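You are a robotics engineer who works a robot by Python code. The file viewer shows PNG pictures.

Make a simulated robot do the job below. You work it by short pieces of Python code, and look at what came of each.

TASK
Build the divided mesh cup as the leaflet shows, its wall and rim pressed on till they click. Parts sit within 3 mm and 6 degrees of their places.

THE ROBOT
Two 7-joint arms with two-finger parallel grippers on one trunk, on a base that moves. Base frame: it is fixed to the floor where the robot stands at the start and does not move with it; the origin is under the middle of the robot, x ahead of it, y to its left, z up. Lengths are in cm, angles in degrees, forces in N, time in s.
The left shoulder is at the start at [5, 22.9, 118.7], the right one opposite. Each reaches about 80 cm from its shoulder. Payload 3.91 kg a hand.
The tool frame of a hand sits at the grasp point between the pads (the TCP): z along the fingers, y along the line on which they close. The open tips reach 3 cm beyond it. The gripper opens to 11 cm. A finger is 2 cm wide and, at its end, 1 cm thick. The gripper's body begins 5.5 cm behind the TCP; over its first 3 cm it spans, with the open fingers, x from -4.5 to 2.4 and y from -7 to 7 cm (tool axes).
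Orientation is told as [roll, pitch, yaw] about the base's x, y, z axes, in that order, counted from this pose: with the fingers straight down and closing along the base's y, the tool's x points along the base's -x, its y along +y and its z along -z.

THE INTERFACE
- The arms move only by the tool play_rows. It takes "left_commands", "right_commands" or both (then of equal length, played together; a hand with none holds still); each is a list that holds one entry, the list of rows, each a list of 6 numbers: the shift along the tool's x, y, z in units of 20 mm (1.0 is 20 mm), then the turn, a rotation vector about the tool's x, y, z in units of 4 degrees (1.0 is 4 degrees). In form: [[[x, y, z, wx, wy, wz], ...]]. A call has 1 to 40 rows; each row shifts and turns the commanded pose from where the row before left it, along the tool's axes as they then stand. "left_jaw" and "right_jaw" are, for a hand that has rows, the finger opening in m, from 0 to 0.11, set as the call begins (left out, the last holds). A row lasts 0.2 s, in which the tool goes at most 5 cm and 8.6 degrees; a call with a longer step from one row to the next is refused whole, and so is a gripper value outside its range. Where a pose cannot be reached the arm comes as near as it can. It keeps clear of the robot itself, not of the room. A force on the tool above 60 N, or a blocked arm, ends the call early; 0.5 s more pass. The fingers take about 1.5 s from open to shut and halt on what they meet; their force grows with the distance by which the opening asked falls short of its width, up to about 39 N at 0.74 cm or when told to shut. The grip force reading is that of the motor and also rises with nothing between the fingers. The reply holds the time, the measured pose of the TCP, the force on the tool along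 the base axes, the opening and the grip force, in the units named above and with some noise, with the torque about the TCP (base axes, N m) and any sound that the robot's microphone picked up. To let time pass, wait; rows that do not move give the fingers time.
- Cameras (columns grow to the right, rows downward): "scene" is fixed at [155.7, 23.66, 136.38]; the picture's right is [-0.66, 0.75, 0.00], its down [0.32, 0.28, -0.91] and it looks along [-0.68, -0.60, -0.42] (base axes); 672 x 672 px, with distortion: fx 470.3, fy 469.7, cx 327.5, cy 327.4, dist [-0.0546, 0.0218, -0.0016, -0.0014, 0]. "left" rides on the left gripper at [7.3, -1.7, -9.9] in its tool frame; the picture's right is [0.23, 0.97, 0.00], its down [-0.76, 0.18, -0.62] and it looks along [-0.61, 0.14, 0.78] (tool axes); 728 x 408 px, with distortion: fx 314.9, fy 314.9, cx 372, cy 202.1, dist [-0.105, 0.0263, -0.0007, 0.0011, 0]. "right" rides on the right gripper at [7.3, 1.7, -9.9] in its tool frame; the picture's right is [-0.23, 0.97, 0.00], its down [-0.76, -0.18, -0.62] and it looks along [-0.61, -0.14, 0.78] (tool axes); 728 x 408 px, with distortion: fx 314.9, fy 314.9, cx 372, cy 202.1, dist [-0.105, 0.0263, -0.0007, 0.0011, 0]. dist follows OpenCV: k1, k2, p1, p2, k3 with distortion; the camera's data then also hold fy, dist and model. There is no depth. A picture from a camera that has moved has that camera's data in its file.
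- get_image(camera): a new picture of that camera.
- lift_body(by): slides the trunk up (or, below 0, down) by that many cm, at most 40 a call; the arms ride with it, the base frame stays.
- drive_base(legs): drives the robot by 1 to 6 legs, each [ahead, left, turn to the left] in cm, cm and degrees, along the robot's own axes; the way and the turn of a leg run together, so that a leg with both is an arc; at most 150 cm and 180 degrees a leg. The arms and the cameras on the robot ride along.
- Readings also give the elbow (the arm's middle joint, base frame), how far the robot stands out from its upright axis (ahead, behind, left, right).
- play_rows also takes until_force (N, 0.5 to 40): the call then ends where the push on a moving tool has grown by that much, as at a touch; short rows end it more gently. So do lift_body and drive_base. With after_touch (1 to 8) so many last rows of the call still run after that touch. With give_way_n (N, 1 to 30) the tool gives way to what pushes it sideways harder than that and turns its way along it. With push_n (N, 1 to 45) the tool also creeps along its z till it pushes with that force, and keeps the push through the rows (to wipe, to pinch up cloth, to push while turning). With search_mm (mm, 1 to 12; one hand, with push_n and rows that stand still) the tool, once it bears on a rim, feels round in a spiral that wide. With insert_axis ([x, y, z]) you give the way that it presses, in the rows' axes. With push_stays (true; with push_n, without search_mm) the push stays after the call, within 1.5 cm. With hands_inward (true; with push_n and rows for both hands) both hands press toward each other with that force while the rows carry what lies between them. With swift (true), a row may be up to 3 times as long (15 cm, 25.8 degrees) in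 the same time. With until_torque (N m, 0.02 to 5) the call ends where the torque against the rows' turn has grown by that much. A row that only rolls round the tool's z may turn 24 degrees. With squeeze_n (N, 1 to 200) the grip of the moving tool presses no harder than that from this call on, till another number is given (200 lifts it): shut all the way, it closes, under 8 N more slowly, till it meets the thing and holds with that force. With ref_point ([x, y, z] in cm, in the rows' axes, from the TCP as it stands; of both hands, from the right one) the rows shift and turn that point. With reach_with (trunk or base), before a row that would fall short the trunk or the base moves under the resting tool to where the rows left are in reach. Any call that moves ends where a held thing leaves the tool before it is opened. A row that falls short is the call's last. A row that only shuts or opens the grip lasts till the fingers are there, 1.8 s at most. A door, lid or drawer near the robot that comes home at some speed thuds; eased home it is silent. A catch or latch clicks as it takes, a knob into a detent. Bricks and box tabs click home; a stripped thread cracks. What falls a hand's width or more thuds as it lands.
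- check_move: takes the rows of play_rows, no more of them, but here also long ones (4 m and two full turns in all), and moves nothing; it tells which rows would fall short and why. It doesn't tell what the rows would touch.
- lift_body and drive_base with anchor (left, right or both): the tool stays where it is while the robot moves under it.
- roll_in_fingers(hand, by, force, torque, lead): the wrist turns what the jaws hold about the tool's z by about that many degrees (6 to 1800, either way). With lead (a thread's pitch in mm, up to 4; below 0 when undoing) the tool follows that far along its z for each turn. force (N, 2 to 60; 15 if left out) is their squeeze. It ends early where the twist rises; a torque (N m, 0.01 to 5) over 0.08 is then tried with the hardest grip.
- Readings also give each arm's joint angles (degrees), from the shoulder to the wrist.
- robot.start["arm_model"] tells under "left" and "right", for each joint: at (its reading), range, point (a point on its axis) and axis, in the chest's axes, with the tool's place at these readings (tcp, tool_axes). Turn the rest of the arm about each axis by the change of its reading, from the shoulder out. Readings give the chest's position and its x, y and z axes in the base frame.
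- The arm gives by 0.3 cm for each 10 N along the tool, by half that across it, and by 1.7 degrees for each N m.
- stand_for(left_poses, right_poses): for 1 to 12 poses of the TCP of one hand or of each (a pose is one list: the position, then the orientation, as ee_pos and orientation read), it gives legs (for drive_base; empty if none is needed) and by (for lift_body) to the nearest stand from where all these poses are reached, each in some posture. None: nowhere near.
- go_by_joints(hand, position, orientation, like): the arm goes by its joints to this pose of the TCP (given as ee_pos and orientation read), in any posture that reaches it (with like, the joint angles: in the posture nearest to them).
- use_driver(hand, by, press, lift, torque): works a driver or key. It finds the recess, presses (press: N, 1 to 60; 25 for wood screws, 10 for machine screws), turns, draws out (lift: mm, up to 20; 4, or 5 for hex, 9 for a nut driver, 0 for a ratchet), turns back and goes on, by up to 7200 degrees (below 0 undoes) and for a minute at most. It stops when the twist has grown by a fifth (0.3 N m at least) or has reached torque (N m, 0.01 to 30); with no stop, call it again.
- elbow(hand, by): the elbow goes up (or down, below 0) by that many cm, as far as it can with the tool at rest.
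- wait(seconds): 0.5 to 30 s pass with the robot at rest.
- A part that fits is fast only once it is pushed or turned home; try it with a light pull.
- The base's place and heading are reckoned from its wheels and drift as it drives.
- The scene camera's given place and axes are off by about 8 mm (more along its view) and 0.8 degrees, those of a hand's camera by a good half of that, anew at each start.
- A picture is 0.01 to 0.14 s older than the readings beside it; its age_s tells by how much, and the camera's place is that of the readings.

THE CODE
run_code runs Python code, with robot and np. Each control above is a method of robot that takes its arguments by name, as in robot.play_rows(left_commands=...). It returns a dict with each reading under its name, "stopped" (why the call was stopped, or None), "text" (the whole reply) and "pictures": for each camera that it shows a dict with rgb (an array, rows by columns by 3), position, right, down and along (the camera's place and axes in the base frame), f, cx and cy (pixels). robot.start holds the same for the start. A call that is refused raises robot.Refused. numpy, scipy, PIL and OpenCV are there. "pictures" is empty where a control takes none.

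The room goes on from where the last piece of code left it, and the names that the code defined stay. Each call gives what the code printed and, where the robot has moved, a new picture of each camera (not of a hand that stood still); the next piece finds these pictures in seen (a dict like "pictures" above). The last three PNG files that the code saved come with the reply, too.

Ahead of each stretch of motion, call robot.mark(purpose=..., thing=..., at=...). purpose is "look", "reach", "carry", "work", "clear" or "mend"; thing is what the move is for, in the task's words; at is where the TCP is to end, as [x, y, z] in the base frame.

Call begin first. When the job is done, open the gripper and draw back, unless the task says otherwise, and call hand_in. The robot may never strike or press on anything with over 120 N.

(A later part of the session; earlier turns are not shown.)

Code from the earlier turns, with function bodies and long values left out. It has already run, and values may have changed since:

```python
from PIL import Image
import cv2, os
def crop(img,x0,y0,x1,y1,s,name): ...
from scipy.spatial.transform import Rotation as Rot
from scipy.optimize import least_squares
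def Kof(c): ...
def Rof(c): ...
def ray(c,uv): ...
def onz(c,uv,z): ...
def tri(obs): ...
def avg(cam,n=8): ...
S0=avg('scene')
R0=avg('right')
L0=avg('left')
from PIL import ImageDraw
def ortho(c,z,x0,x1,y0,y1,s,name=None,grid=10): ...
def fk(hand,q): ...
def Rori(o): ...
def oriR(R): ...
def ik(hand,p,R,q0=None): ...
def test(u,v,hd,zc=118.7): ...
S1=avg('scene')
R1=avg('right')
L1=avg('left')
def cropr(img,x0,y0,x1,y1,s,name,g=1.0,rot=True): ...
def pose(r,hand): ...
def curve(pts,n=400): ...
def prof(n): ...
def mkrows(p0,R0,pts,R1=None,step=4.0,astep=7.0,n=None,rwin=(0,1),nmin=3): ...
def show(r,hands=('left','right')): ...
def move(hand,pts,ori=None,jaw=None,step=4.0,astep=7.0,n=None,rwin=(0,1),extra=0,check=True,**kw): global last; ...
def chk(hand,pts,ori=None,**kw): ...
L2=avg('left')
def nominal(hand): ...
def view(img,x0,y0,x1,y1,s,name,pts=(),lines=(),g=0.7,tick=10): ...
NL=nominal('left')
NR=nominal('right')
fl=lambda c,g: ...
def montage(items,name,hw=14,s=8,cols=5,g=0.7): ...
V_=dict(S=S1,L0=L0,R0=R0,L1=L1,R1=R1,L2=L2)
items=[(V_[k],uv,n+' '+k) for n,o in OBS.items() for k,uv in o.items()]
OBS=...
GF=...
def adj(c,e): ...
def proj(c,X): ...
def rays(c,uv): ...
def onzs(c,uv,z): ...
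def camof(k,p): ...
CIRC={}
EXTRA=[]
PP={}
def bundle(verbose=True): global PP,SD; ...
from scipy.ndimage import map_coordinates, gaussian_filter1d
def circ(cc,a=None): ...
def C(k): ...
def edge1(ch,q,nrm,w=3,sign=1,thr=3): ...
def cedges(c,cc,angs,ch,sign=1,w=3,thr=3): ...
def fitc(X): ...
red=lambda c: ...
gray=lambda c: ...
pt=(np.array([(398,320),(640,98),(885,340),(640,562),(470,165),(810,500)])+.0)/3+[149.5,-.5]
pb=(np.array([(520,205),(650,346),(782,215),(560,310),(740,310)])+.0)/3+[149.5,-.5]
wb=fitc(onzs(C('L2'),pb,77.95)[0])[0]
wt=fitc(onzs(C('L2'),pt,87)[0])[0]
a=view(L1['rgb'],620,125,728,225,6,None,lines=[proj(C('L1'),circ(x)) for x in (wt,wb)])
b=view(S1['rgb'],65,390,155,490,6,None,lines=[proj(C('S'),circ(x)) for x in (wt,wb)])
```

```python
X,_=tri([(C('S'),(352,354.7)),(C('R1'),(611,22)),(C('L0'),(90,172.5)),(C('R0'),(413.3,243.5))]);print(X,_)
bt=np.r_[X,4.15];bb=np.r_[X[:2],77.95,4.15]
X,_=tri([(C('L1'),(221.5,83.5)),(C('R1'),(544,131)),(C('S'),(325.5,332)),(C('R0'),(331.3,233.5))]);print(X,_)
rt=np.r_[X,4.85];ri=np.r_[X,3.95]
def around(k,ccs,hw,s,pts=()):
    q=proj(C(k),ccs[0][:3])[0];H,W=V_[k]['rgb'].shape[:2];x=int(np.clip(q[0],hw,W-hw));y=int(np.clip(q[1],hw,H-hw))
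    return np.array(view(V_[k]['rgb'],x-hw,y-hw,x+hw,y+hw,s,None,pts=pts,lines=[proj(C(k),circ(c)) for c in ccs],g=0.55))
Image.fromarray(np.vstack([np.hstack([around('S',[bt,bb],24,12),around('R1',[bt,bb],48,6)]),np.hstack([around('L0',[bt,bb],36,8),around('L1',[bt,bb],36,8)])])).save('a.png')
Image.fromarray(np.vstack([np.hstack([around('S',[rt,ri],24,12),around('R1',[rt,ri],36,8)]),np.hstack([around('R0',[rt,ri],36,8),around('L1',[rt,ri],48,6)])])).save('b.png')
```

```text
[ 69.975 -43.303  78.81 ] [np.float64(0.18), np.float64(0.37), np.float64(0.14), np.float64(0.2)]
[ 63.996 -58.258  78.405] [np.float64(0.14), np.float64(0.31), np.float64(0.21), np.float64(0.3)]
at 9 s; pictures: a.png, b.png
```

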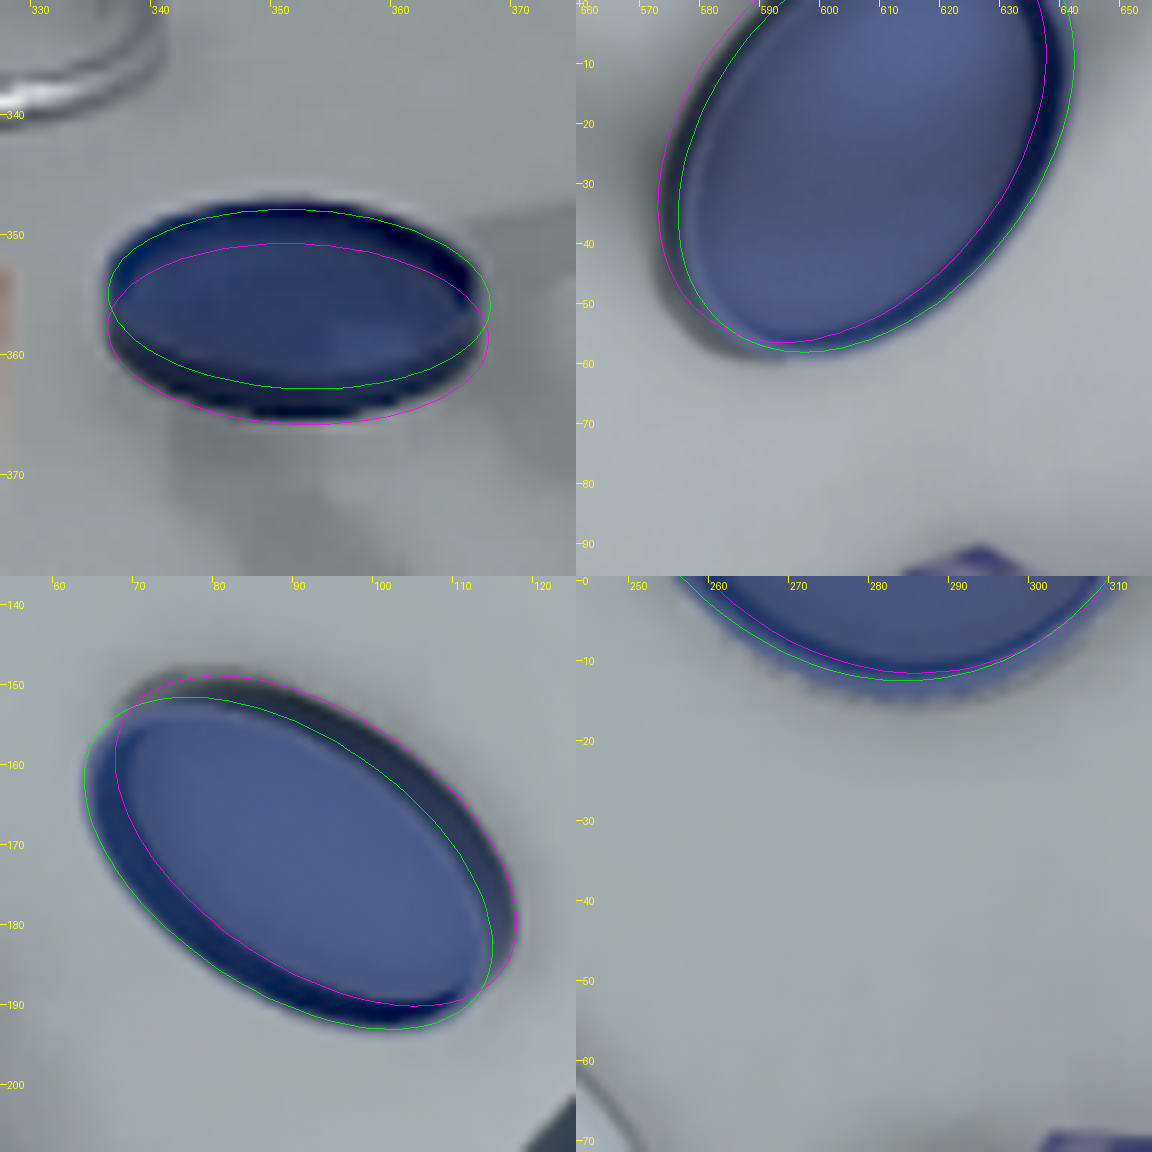

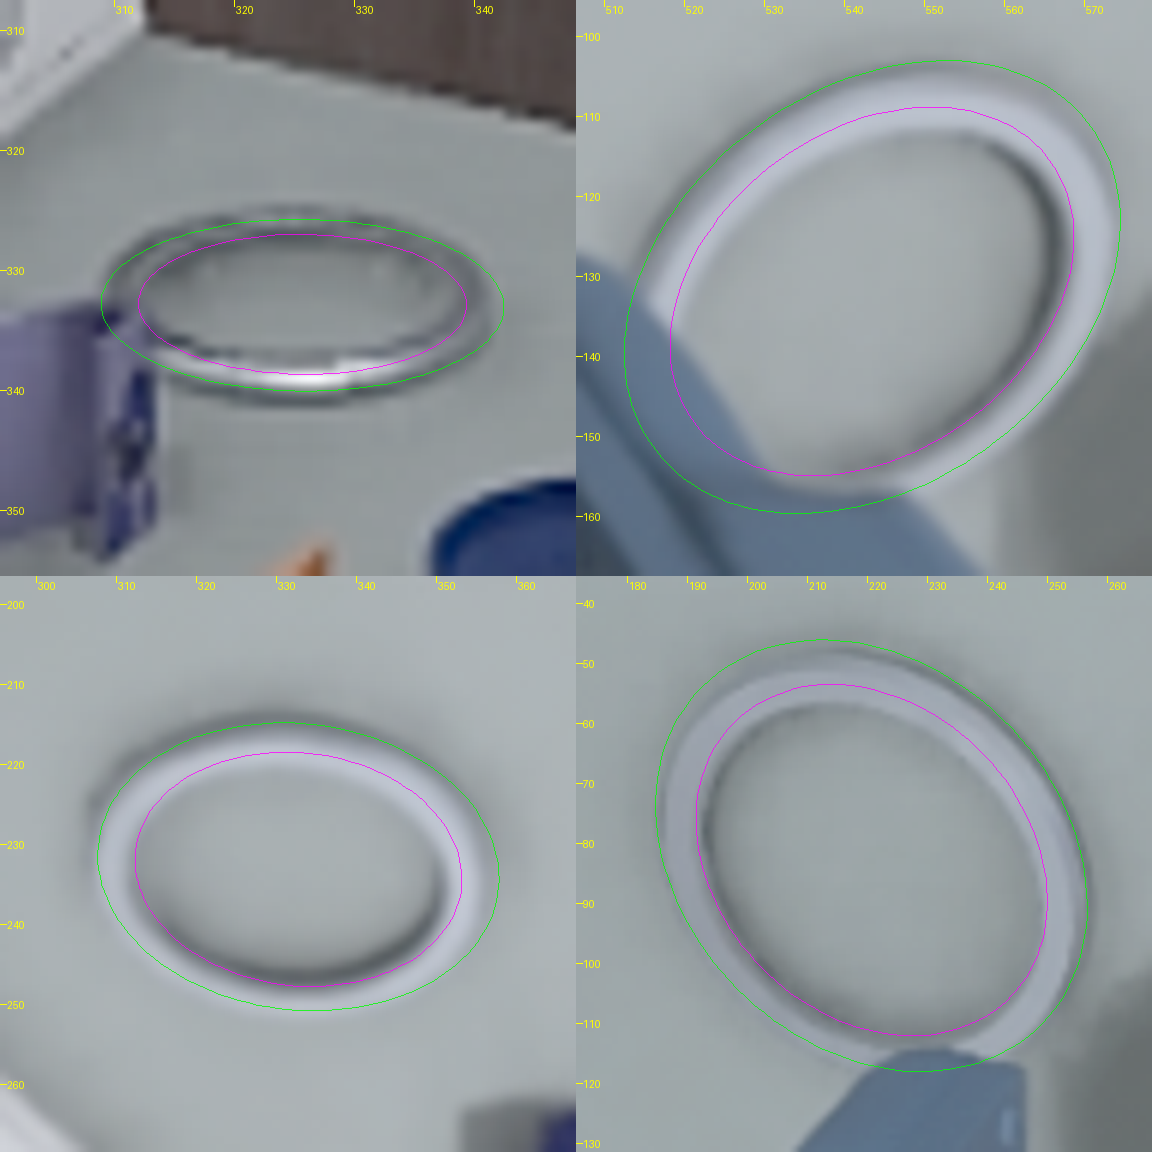

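```python
robot.mark(purpose='reach',thing='mesh wall',at=[130.8,-49.38,87.2])
move('left',[[130.8,-49.38,91],[130.8,-49.38,87.2]],step=2.5)
last=robot.play_rows(left_commands=[[[0.]*6]],left_jaw=0.0,squeeze_n=28);show(last,('left',))
L3=avg('left');V_['L3']=L3
view(L3['rgb'],170,10,560,330,3,'a.png',lines=[proj(C('L3'),circ(x)) for x in ([130.8,-49.38,86.95,4.49],wb,wb+[0,0,0,.28])],tick=20)
```

```text
time: 10.5
left_ee_pos: [131.08, -49.31, 87.06]
left_orientation: [0.0, 0.0, -85.5]
left_force: [-0.3, -0.1, -0.1]
left_wrist_torque: [0.01, 0.01, 0.0]
left_finger_gap: 11.0
left_gripper_force: 0.1
left_joint angles: [74.7, 65.4, -91.7, 74.7, 87.9, -73.3, 9.7]
left_elbow: [131.77, -20.63, 114.62]
left joints allow a turn about the tool's z of: [180.0, -160.0]
chest position: [80.01, -5.39, 118.58]
stopped: None
time: 12.2
left_ee_pos: [131.07, -49.31, 87.07]
left_orientation: [0.0, 0.0, -85.5]
left_force: [0.2, 0.3, -0.1]
left_mean force: [0.02, -0.26, 0.12]
left_wrist_torque: [-0.02, 0.01, -0.02]
left_finger_gap: 8.74
left_gripper_force: 23.2
left_joint angles: [74.7, 65.6, -91.6, 75.0, 87.9, -73.3, 9.8]
left_elbow: [131.89, -20.33, 114.9]
left joints allow a turn about the tool's z of: [180.0, -160.0]
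chest position: [80.01, -5.38, 118.58]
stopped: None
at 12 s; pictures: scene, left, a.png
```

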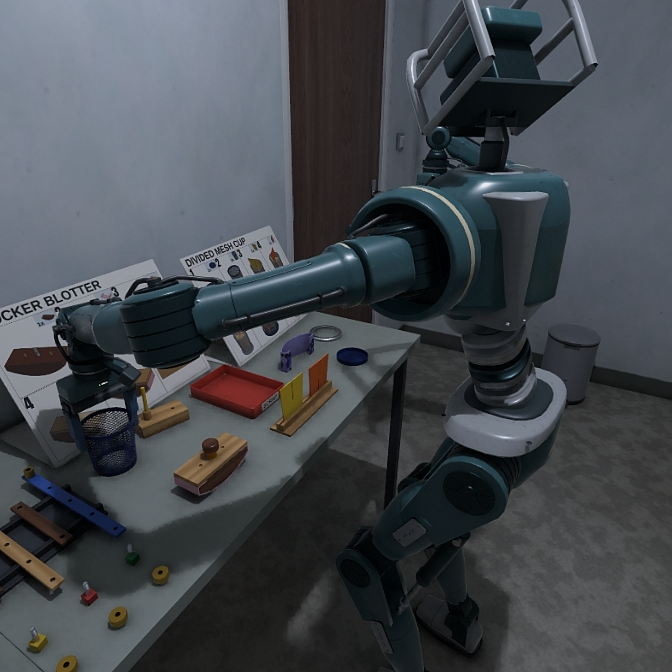

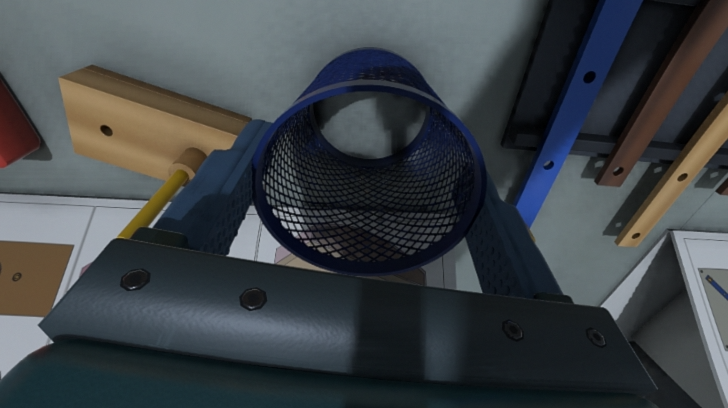

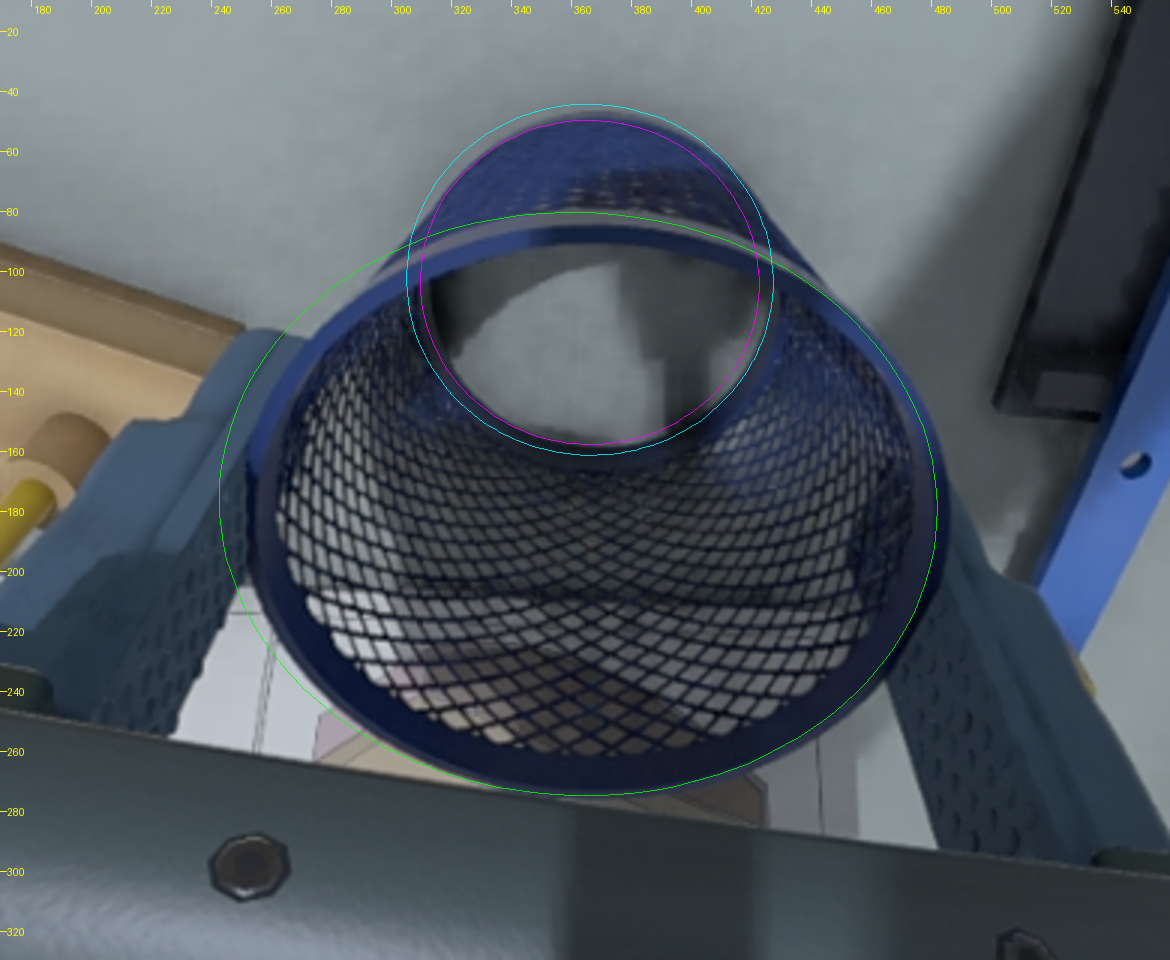

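```python
path=[[131.07,-49.2,101],[112,-46.5,101.5],[86,-44,101],[70.0,-43.5,101],[70.0,-43.5,91.2]]
c,s=curve([last['left_ee_pos']]+path);print(c[::25])
r=chk('left',path)
if 'every row' in r['text']:
    robot.mark(purpose='carry',thing='mesh wall',at=[70.0,-43.5,91.2])
    move('left',path,step=3.6)
    L4=avg('left');R4=avg('right');S4=avg('scene');V_.update(L4=L4,R4=R4,S4=S4)
    view(L4['rgb'],230,0,510,290,4,'a.png',lines=[proj(C('L4'),circ([70,-43.5,79.1,4.15]))],tick=20)
```

```text
[[131.07  -49.31   87.07 ]
 [130.471 -49.177  93.193]
 [128.674 -48.888  97.598]
 [125.68  -48.444 100.284]
 [121.487 -47.843 101.251]
 [116.486 -47.173 101.345]
 [111.049 -46.515 101.375]
 [105.177 -45.87  101.343]
 [ 98.87  -45.237 101.248]
 [ 92.68  -44.676 101.139]
 [ 87.119 -44.241 101.061]
 [ 82.185 -43.931 101.015]
 [ 77.88  -43.746 100.999]
 [ 74.403 -43.638 100.347]
 [ 71.93  -43.56   98.463]
 [ 70.463 -43.514  95.348]]
24 every row is in reach
time: 17.9
left_ee_pos: [69.97, -43.61, 91.14]
left_orientation: [0.0, 0.0, -85.5]
left_force: [0.1, -0.1, -0.2]
left_wrist_torque: [-0.01, 0.0, 0.01]
left_finger_gap: 8.74
left_gripper_force: 23.6
left_joint angles: [81.3, -7.9, -96.5, 81.0, 82.3, -83.4, 89.8]
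left_elbow: [99.46, -39.01, 113.94]
left joints allow a turn about the tool's z of: [260.0, -80.0]
chest position: [80.0, -5.38, 118.57]
stopped: None
at 18 s; pictures: scene, left, a.png
```

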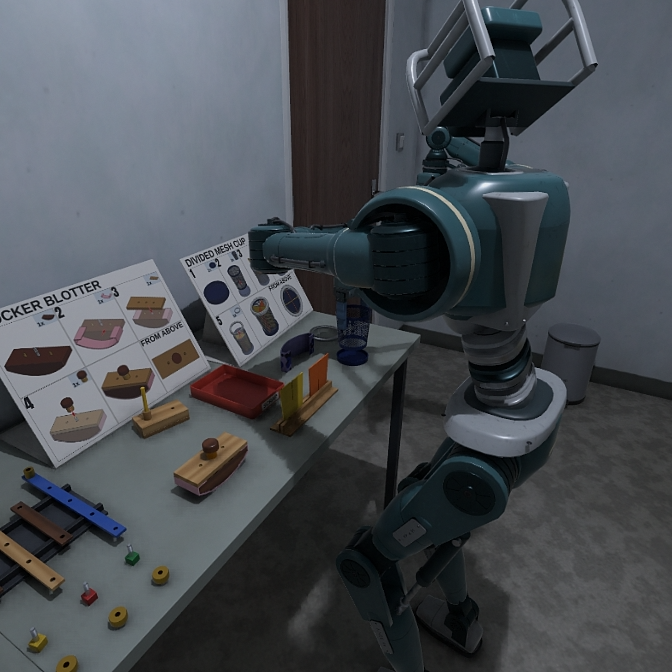

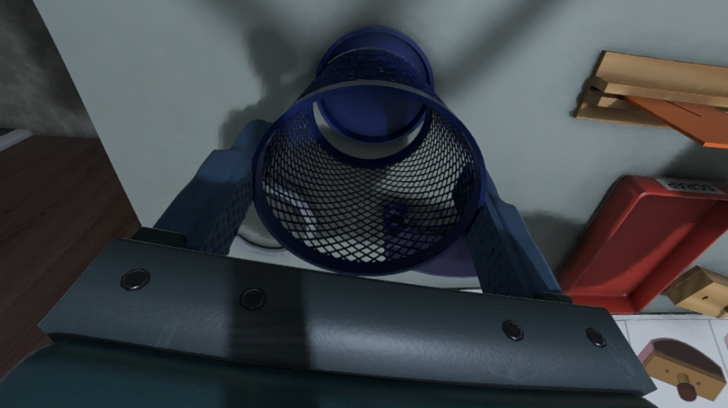

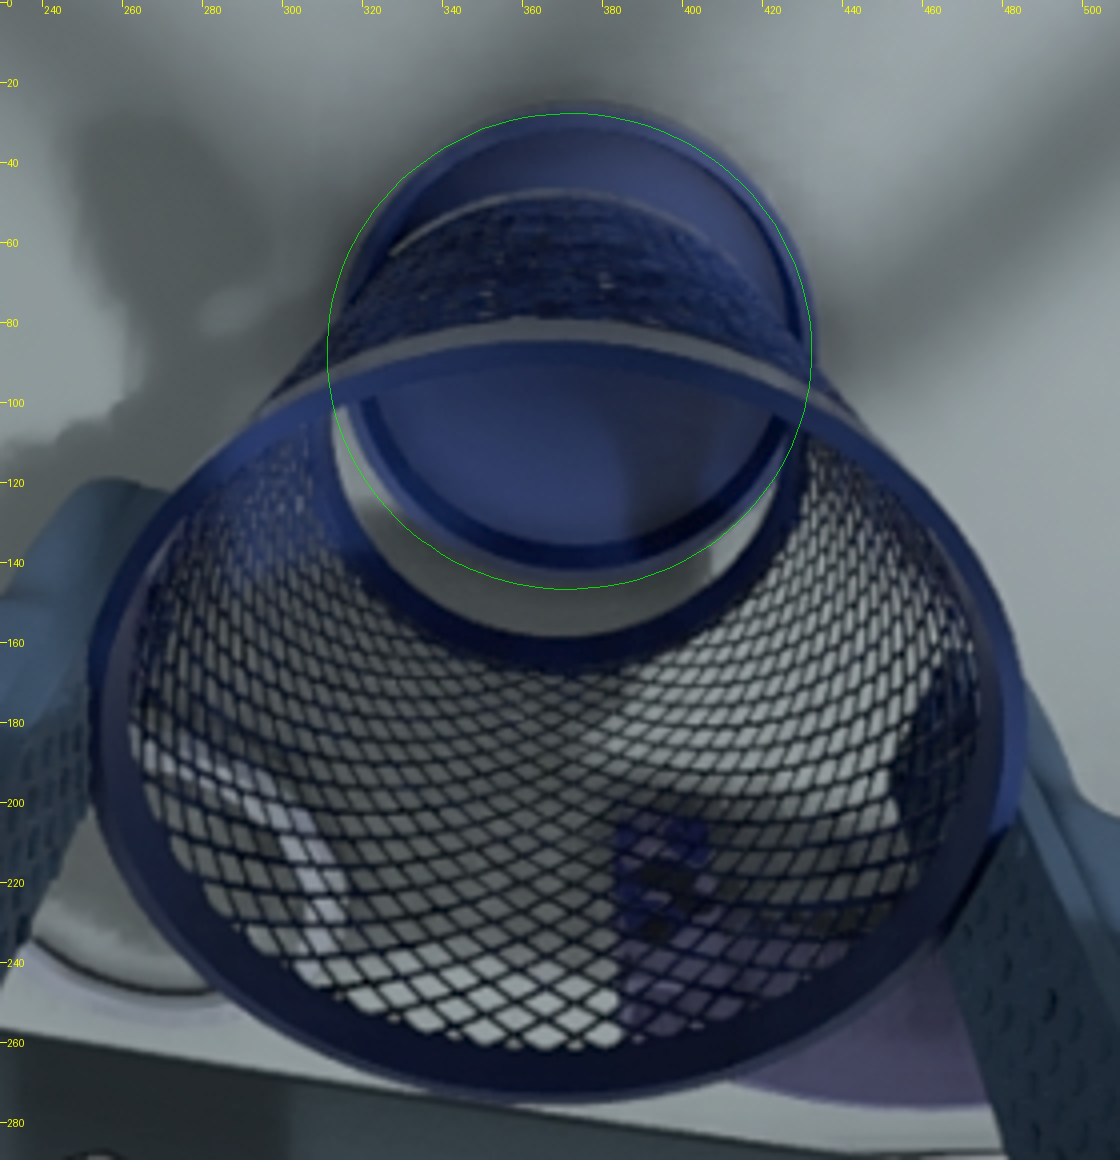

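```python
def P4(l,x0=230,y0=0,s=4): return np.array(l,float)/s+[x0-.5,y0-.5]
c=C('L4');g4=gray(L4);bl=L4['rgb'][...,2].astype(float)
def refine(c,cc,angs,ch,sign,w=3,thr=1.5,tol=.05):
    for it in range(3):
        uv=cedges(c,cc,angs,ch,sign,w if it==0 else 1.5,thr);X=onzs(c,uv,cc[2])[0];cc,e=fitc(X)
        for j in range(3):
            k=np.abs(e)<max(tol,np.abs(e).max()*.7);uv=uv[k];X=X[k];cc,e=fitc(X)
    return cc,uv,e.std()
zb=91.14-(87.07-77.95)
wbi=fitc(onzs(c,P4([(333,430),(400,568),(560,637),(700,596),(775,490)]),zb)[0])[0]
wbi,uv1,e=refine(c,wbi,np.arange(-160,0,4),red(L4),-1);print('wall bottom inner',wbi,e,len(uv1))
bi=fitc(onzs(c,P4([(360,405),(450,532),(570,571),(700,538),(790,430),(802,330),(740,200),(575,126),(420,190),(355,290)]),79.1)[0])[0];print(bi)
bi,uv2,e=refine(c,bi,np.r_[np.arange(-145,-5,4),np.arange(25,70,4),np.arange(140,180,4)],bl,1);print('base lip inner',bi,e,len(uv2))
wt=fitc(onzs(c,P4([(100,730),(560,340),(1004,730),(540,1098),(250,1000),(860,1010)]),91)[0])[0];print(wt)
view(L4['rgb'],300,15,450,175,7,'a.png',pts=np.r_[uv1,uv2],lines=[proj(c,circ(x)) for x in (wbi,wbi+[0,0,0,.2],bi)],g=.5)
a=view(R4['rgb'],560,0,728,120,4,None,lines=[proj(C('R4'),circ(x)) for x in (wbi+[0,0,0,.2],bi,wt)],g=.5)
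b=view(S4['rgb'],320,295,385,375,6,None,lines=[proj(C('S'),circ(x)) for x in (wbi+[0,0,0,.2],bi,wt)],g=.5)
Image.fromarray(np.hstack([a,b])).save('b.png')
```

```text
wall bottom inner [ 69.856 -43.539  82.02    3.464] 0.005326738888585176 40
[ 70.101 -43.376  79.1     3.868]
base lip inner [ 70.109 -43.368  79.1     3.836] 0.00840819627125873 53
[ 69.87  -43.554  91.      4.361]
at 18 s; pictures: a.png, b.png
```

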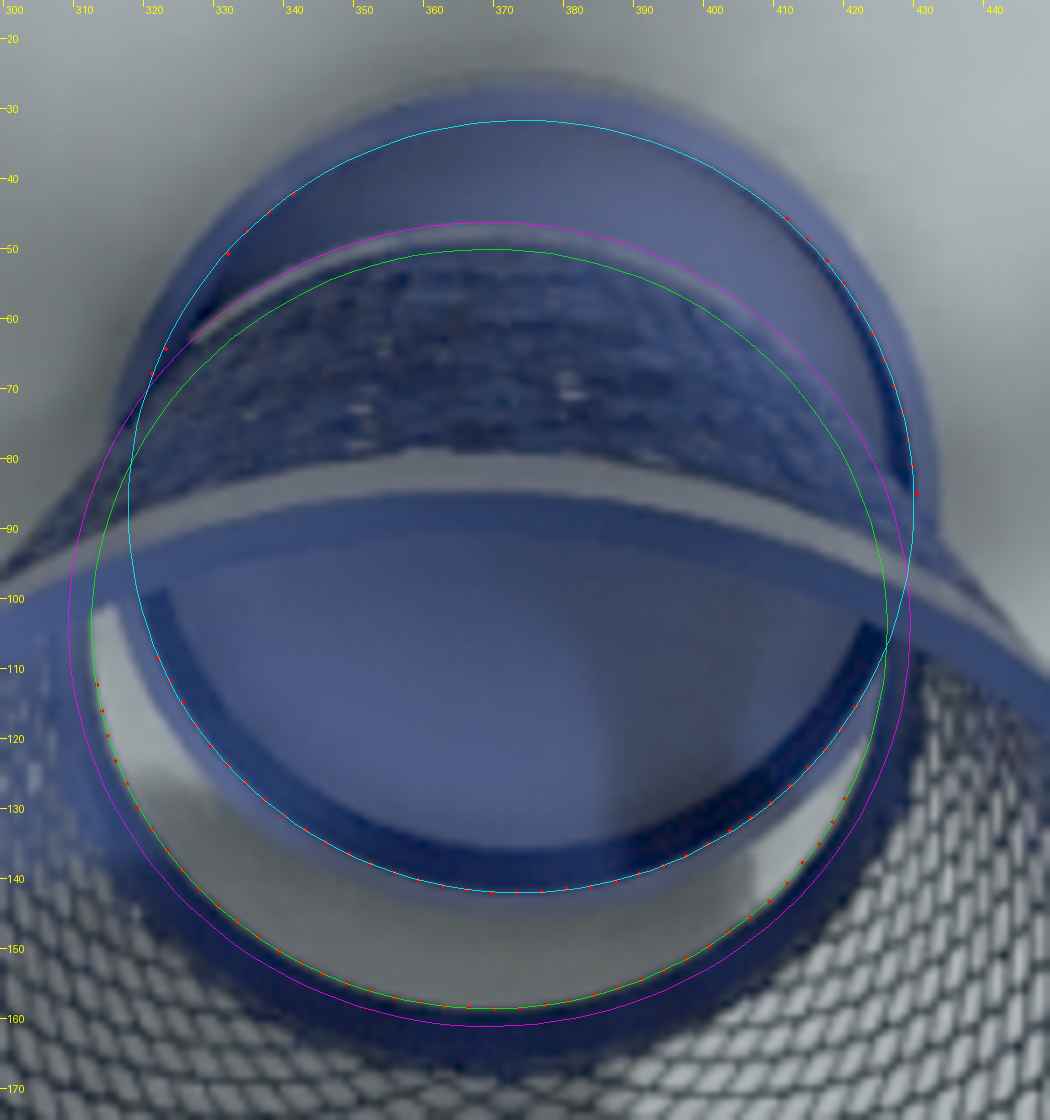

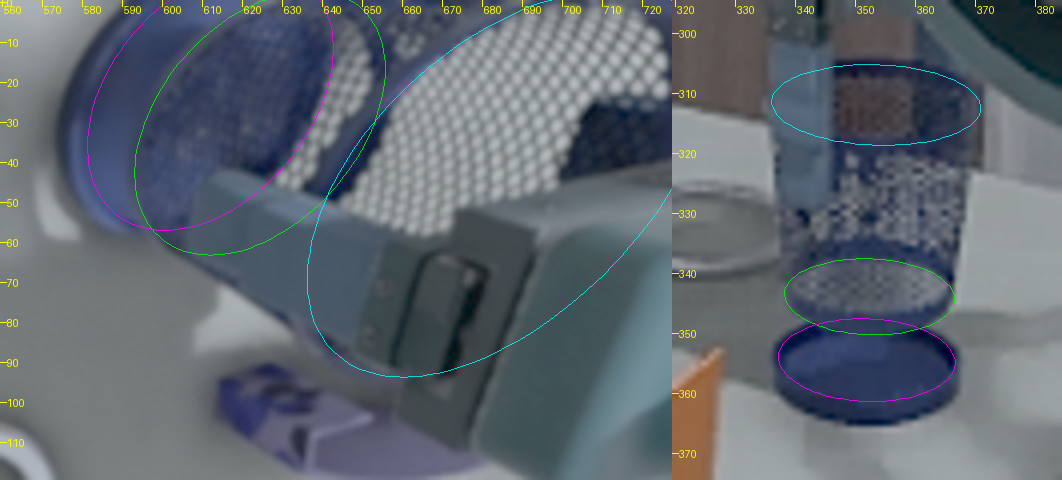

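```python
def tcp_of(c,hand):
    N=NL if hand=='left' else NR
    R=Rof(c).T@Rof(N);u,_,vt=np.linalg.svd(R);R=u@vt
    return np.array(c['position'])-R@N['position'],R
for k in V_:
    if k[0]!='S': p,R=tcp_of(V_[k],'left' if k[0]=='L' else 'right');print(k,p,oriR(R))
def shift(hand,d,**kw): return move(hand,[np.array(last[hand+'_ee_pos'])+d],**kw)
robot.mark(purpose='carry',thing='mesh wall',at=[70.2,-43.4,88.7])
shift('left',[0.27,0.19,-2.4],step=1.2,until_force=6)
L5=avg('left');V_['L5']=L5;c=C('L5');p5,_=tcp_of(L5,'left');p4,_=tcp_of(L4,'left');print(p5,p5-p4)
wbi5,uv1,e=refine(c,wbi+np.r_[p5-p4,0],np.arange(-160,0,4),L5['rgb'][...,2].astype(float),-1,w=1.5);print(wbi5,e,wbi+np.r_[p5-p4,0])
view(L5['rgb'],295,25,445,175,7,'a.png',lines=[proj(c,circ(x)) for x in (wbi+np.r_[p5-p4,0],wbi+np.r_[p5-p4,.2],bi,bi+[0,0,0,.28])],g=.5)
```

```text
L0 [ 41.452  -1.621 110.532] [-0.021 -0.018  0.023]
R0 [ 32.745 -43.172 112.223] [-0.129 -0.075  0.081]
L1 [ 81.488 -47.056 110.538] [  0.017  -0.138 -85.456]
R1 [ 39.419 -41.464 112.248] [ -0.121  -0.036 -85.254]
L2 [131.177 -49.461  93.883] [ -0.067  -0.037 -85.494]
L3 [131.027 -49.366  86.963] [  0.022  -0.096 -85.385]
L4 [ 69.845 -43.511  91.056] [  0.046  -0.117 -85.433]
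R4 [ 39.439 -41.492 112.237] [ -0.121  -0.028 -85.261]
time: 19.3
left_ee_pos: [70.29, -43.32, 88.83]
left_orientation: [0.0, 0.0, -85.5]
left_force: [-0.2, 1.0, -0.2]
left_wrist_torque: [-0.04, -0.01, 0.01]
left_finger_gap: 8.74
left_gripper_force: 23.1
left_joint angles: [79.0, -7.6, -98.3, 80.6, 80.2, -81.6, 89.7]
left_elbow: [99.25, -38.8, 112.53]
left joints allow a turn about the tool's z of: [260.0, -80.0]
chest position: [80.0, -5.39, 118.57]
stopped: None
[ 70.203 -43.273  88.695] [ 0.357  0.238 -2.361]
[ 30.472 -22.295  79.659  42.548] 0.029524783085856283 [ 70.213 -43.301  79.659   3.464]
at 19 s; pictures: scene, left, a.png
```

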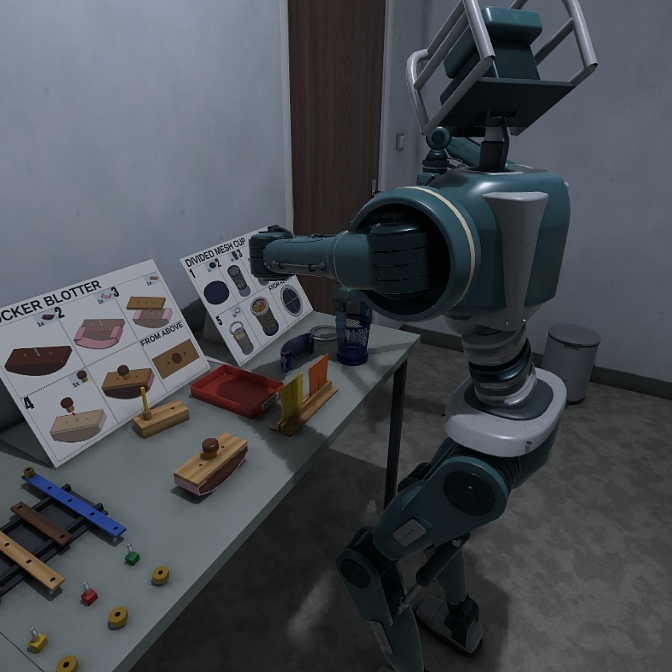

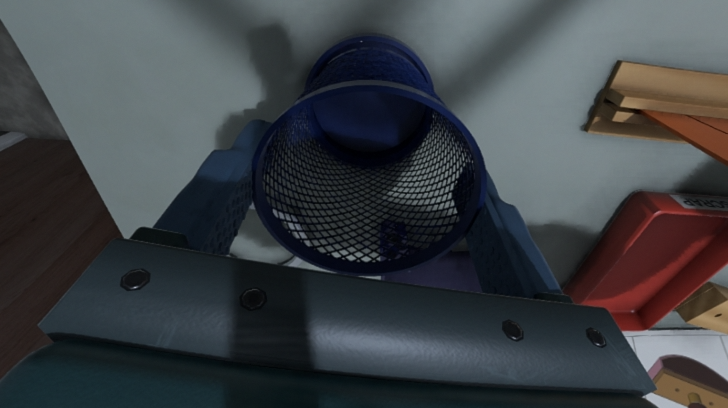

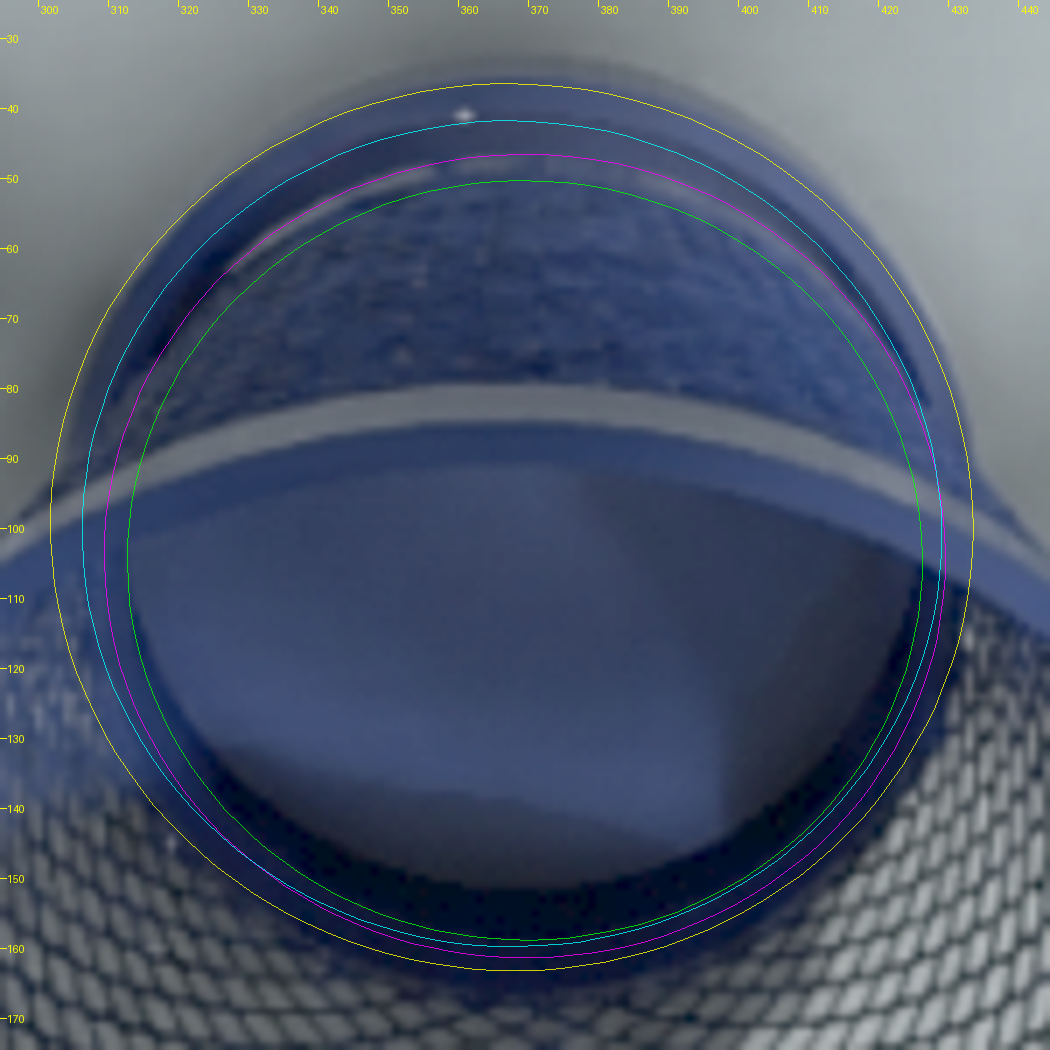

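```python
robot.mark(purpose='carry',thing='mesh wall',at=[70.2,-43.36,87.4])
shift('left',[-0.1,-0.05,-1.7],step=0.2,until_force=4)
```

```text
time: 21.9
left_ee_pos: [70.12, -43.37, 87.47]
left_orientation: [0.0, 0.0, -85.5]
left_force: [0.2, -0.2, -0.9]
left_wrist_torque: [-0.06, 0.03, 0.01]
left_finger_gap: 8.74
left_gripper_force: 23.4
left_joint angles: [78.3, -8.0, -100.2, 79.6, 80.0, -79.7, 89.5]
left_elbow: [99.35, -38.67, 112.06]
left joints allow a turn about the tool's z of: [260.0, -80.0]
chest position: [80.01, -5.38, 118.58]
heard: snap
stopped in row 11 (left hand): the force on the tool changed by as much as was asked; the commanded pose now lies on the row's line, as far along as the tool got
stopped: stopped in row 11 (left hand): the force on the tool changed by as much as was asked; the commanded pose now lies on the row's line, as far along as the tool got
at 22 s; pictures: scene, left
```

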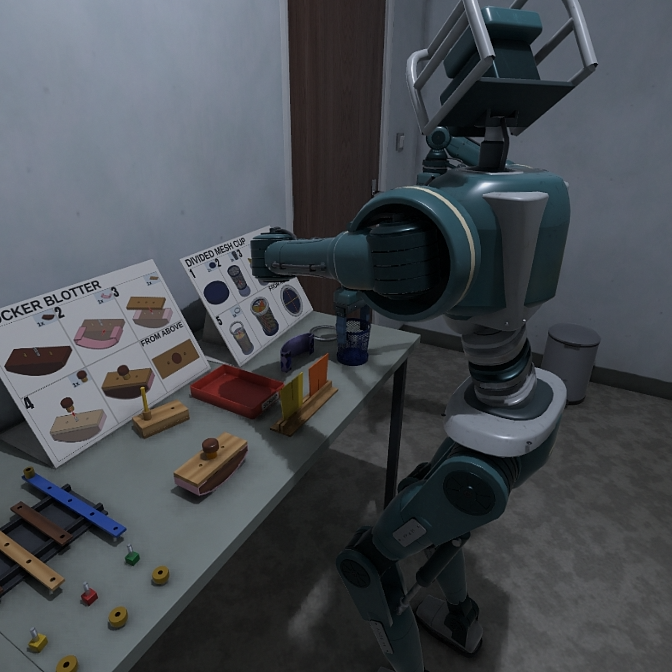

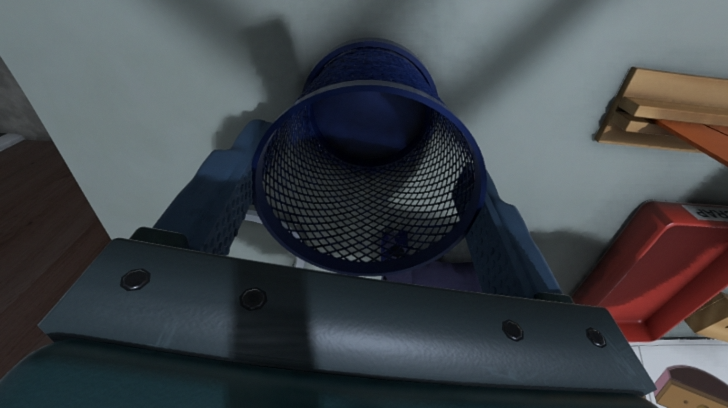

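```python
robot.mark(purpose='work',thing='mesh wall',at=[70.12,-43.37,87.3])
shift('left',[0,0,-0.7],step=0.15,until_force=16)
L6=avg('left',4)
robot.mark(purpose='work',thing='mesh wall',at=[70.12,-43.37,88.4])
shift('left',[0,0,1.1],step=0.5,extra=2)
L7=avg('left',4);S7=avg('scene',4);R7=avg('right',4)
a=view(L6['rgb'],290,20,450,180,4,None,g=.5);b=view(L7['rgb'],290,20,450,180,4,None,g=.5)
Image.fromarray(np.hstack([a,b])).save('a.png')
a=view(S4['rgb'],320,295,385,375,7,None,g=.5);b=view(S7['rgb'],320,295,385,375,7,None,g=.5)
Image.fromarray(np.hstack([a,b])).save('b.png')
```

```text
time: 23.9
left_ee_pos: [70.1, -43.31, 87.5]
left_orientation: [0.0, 0.0, -85.5]
left_force: [-0.3, -0.7, 0.6]
left_wrist_torque: [0.05, -0.02, -0.03]
left_finger_gap: 8.74
left_gripper_force: 23.4
left_joint angles: [78.2, -8.2, -100.0, 79.5, 79.8, -79.8, 89.6]
left_elbow: [99.22, -38.79, 112.13]
left joints allow a turn about the tool's z of: [260.0, -80.0]
chest position: [80.01, -5.37, 118.57]
stopped in row 6 (left hand): the force on the tool changed by as much as was asked; the commanded pose now lies on the row's line, as far along as the tool got
stopped: stopped in row 6 (left hand): the force on the tool changed by as much as was asked; the commanded pose now lies on the row's line, as far along as the tool got
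time: 24.9
left_ee_pos: [70.21, -43.2, 88.49]
left_orientation: [0.0, 0.0, -85.5]
left_force: [0.4, 0.8, -0.1]
left_mean force: [-0.06, 0.1, -0.7]
left_wrist_torque: [-0.02, 0.0, -0.01]
left_finger_gap: 8.74
left_gripper_force: 23.2
left_joint angles: [79.1, -7.7, -99.1, 80.6, 80.4, -80.8, 89.9]
left_elbow: [99.91, -38.81, 112.65]
left joints allow a turn about the tool's z of: [260.0, -80.0]
chest position: [80.0, -5.39, 118.58]
stopped: None
at 25 s; pictures: scene, left, a.png, b.png
```

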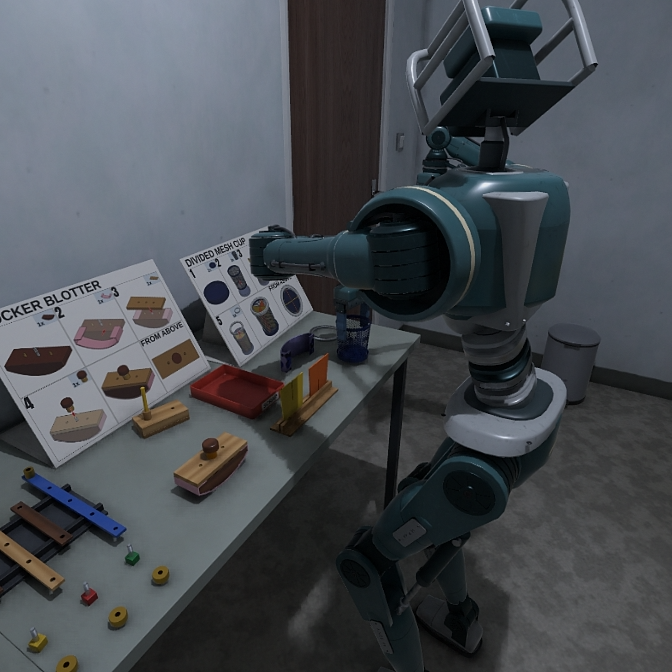

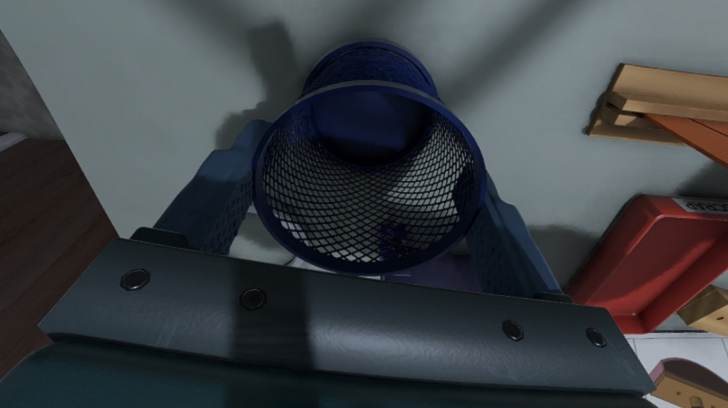

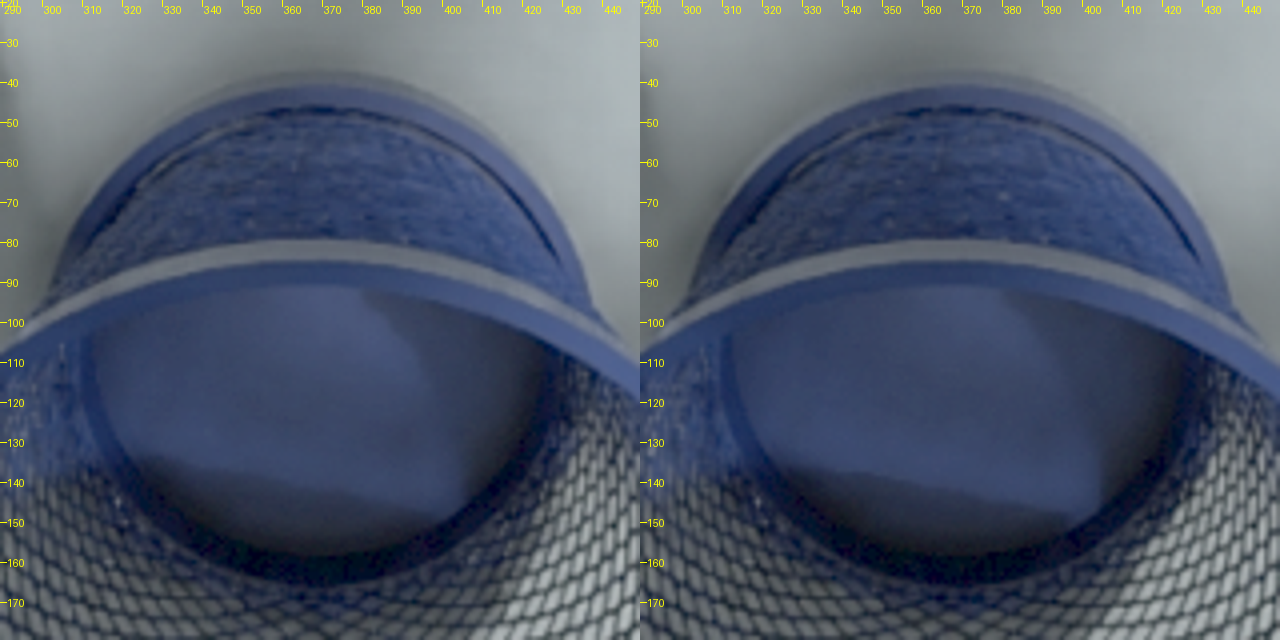

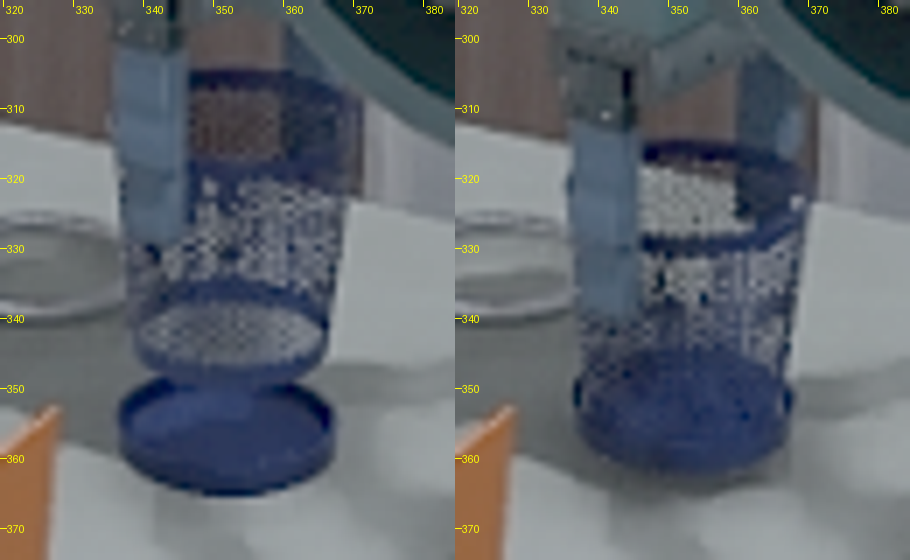

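```python
V_['L6']=L6;V_['L7']=L7
view(S0['rgb'],262,345,345,442,11,'a.png',g=.6,tick=5)
view(L4['rgb'],560,35,728,200,6,'b.png',g=.6)
```

```text
at 25 s; pictures: a.png, b.png
```

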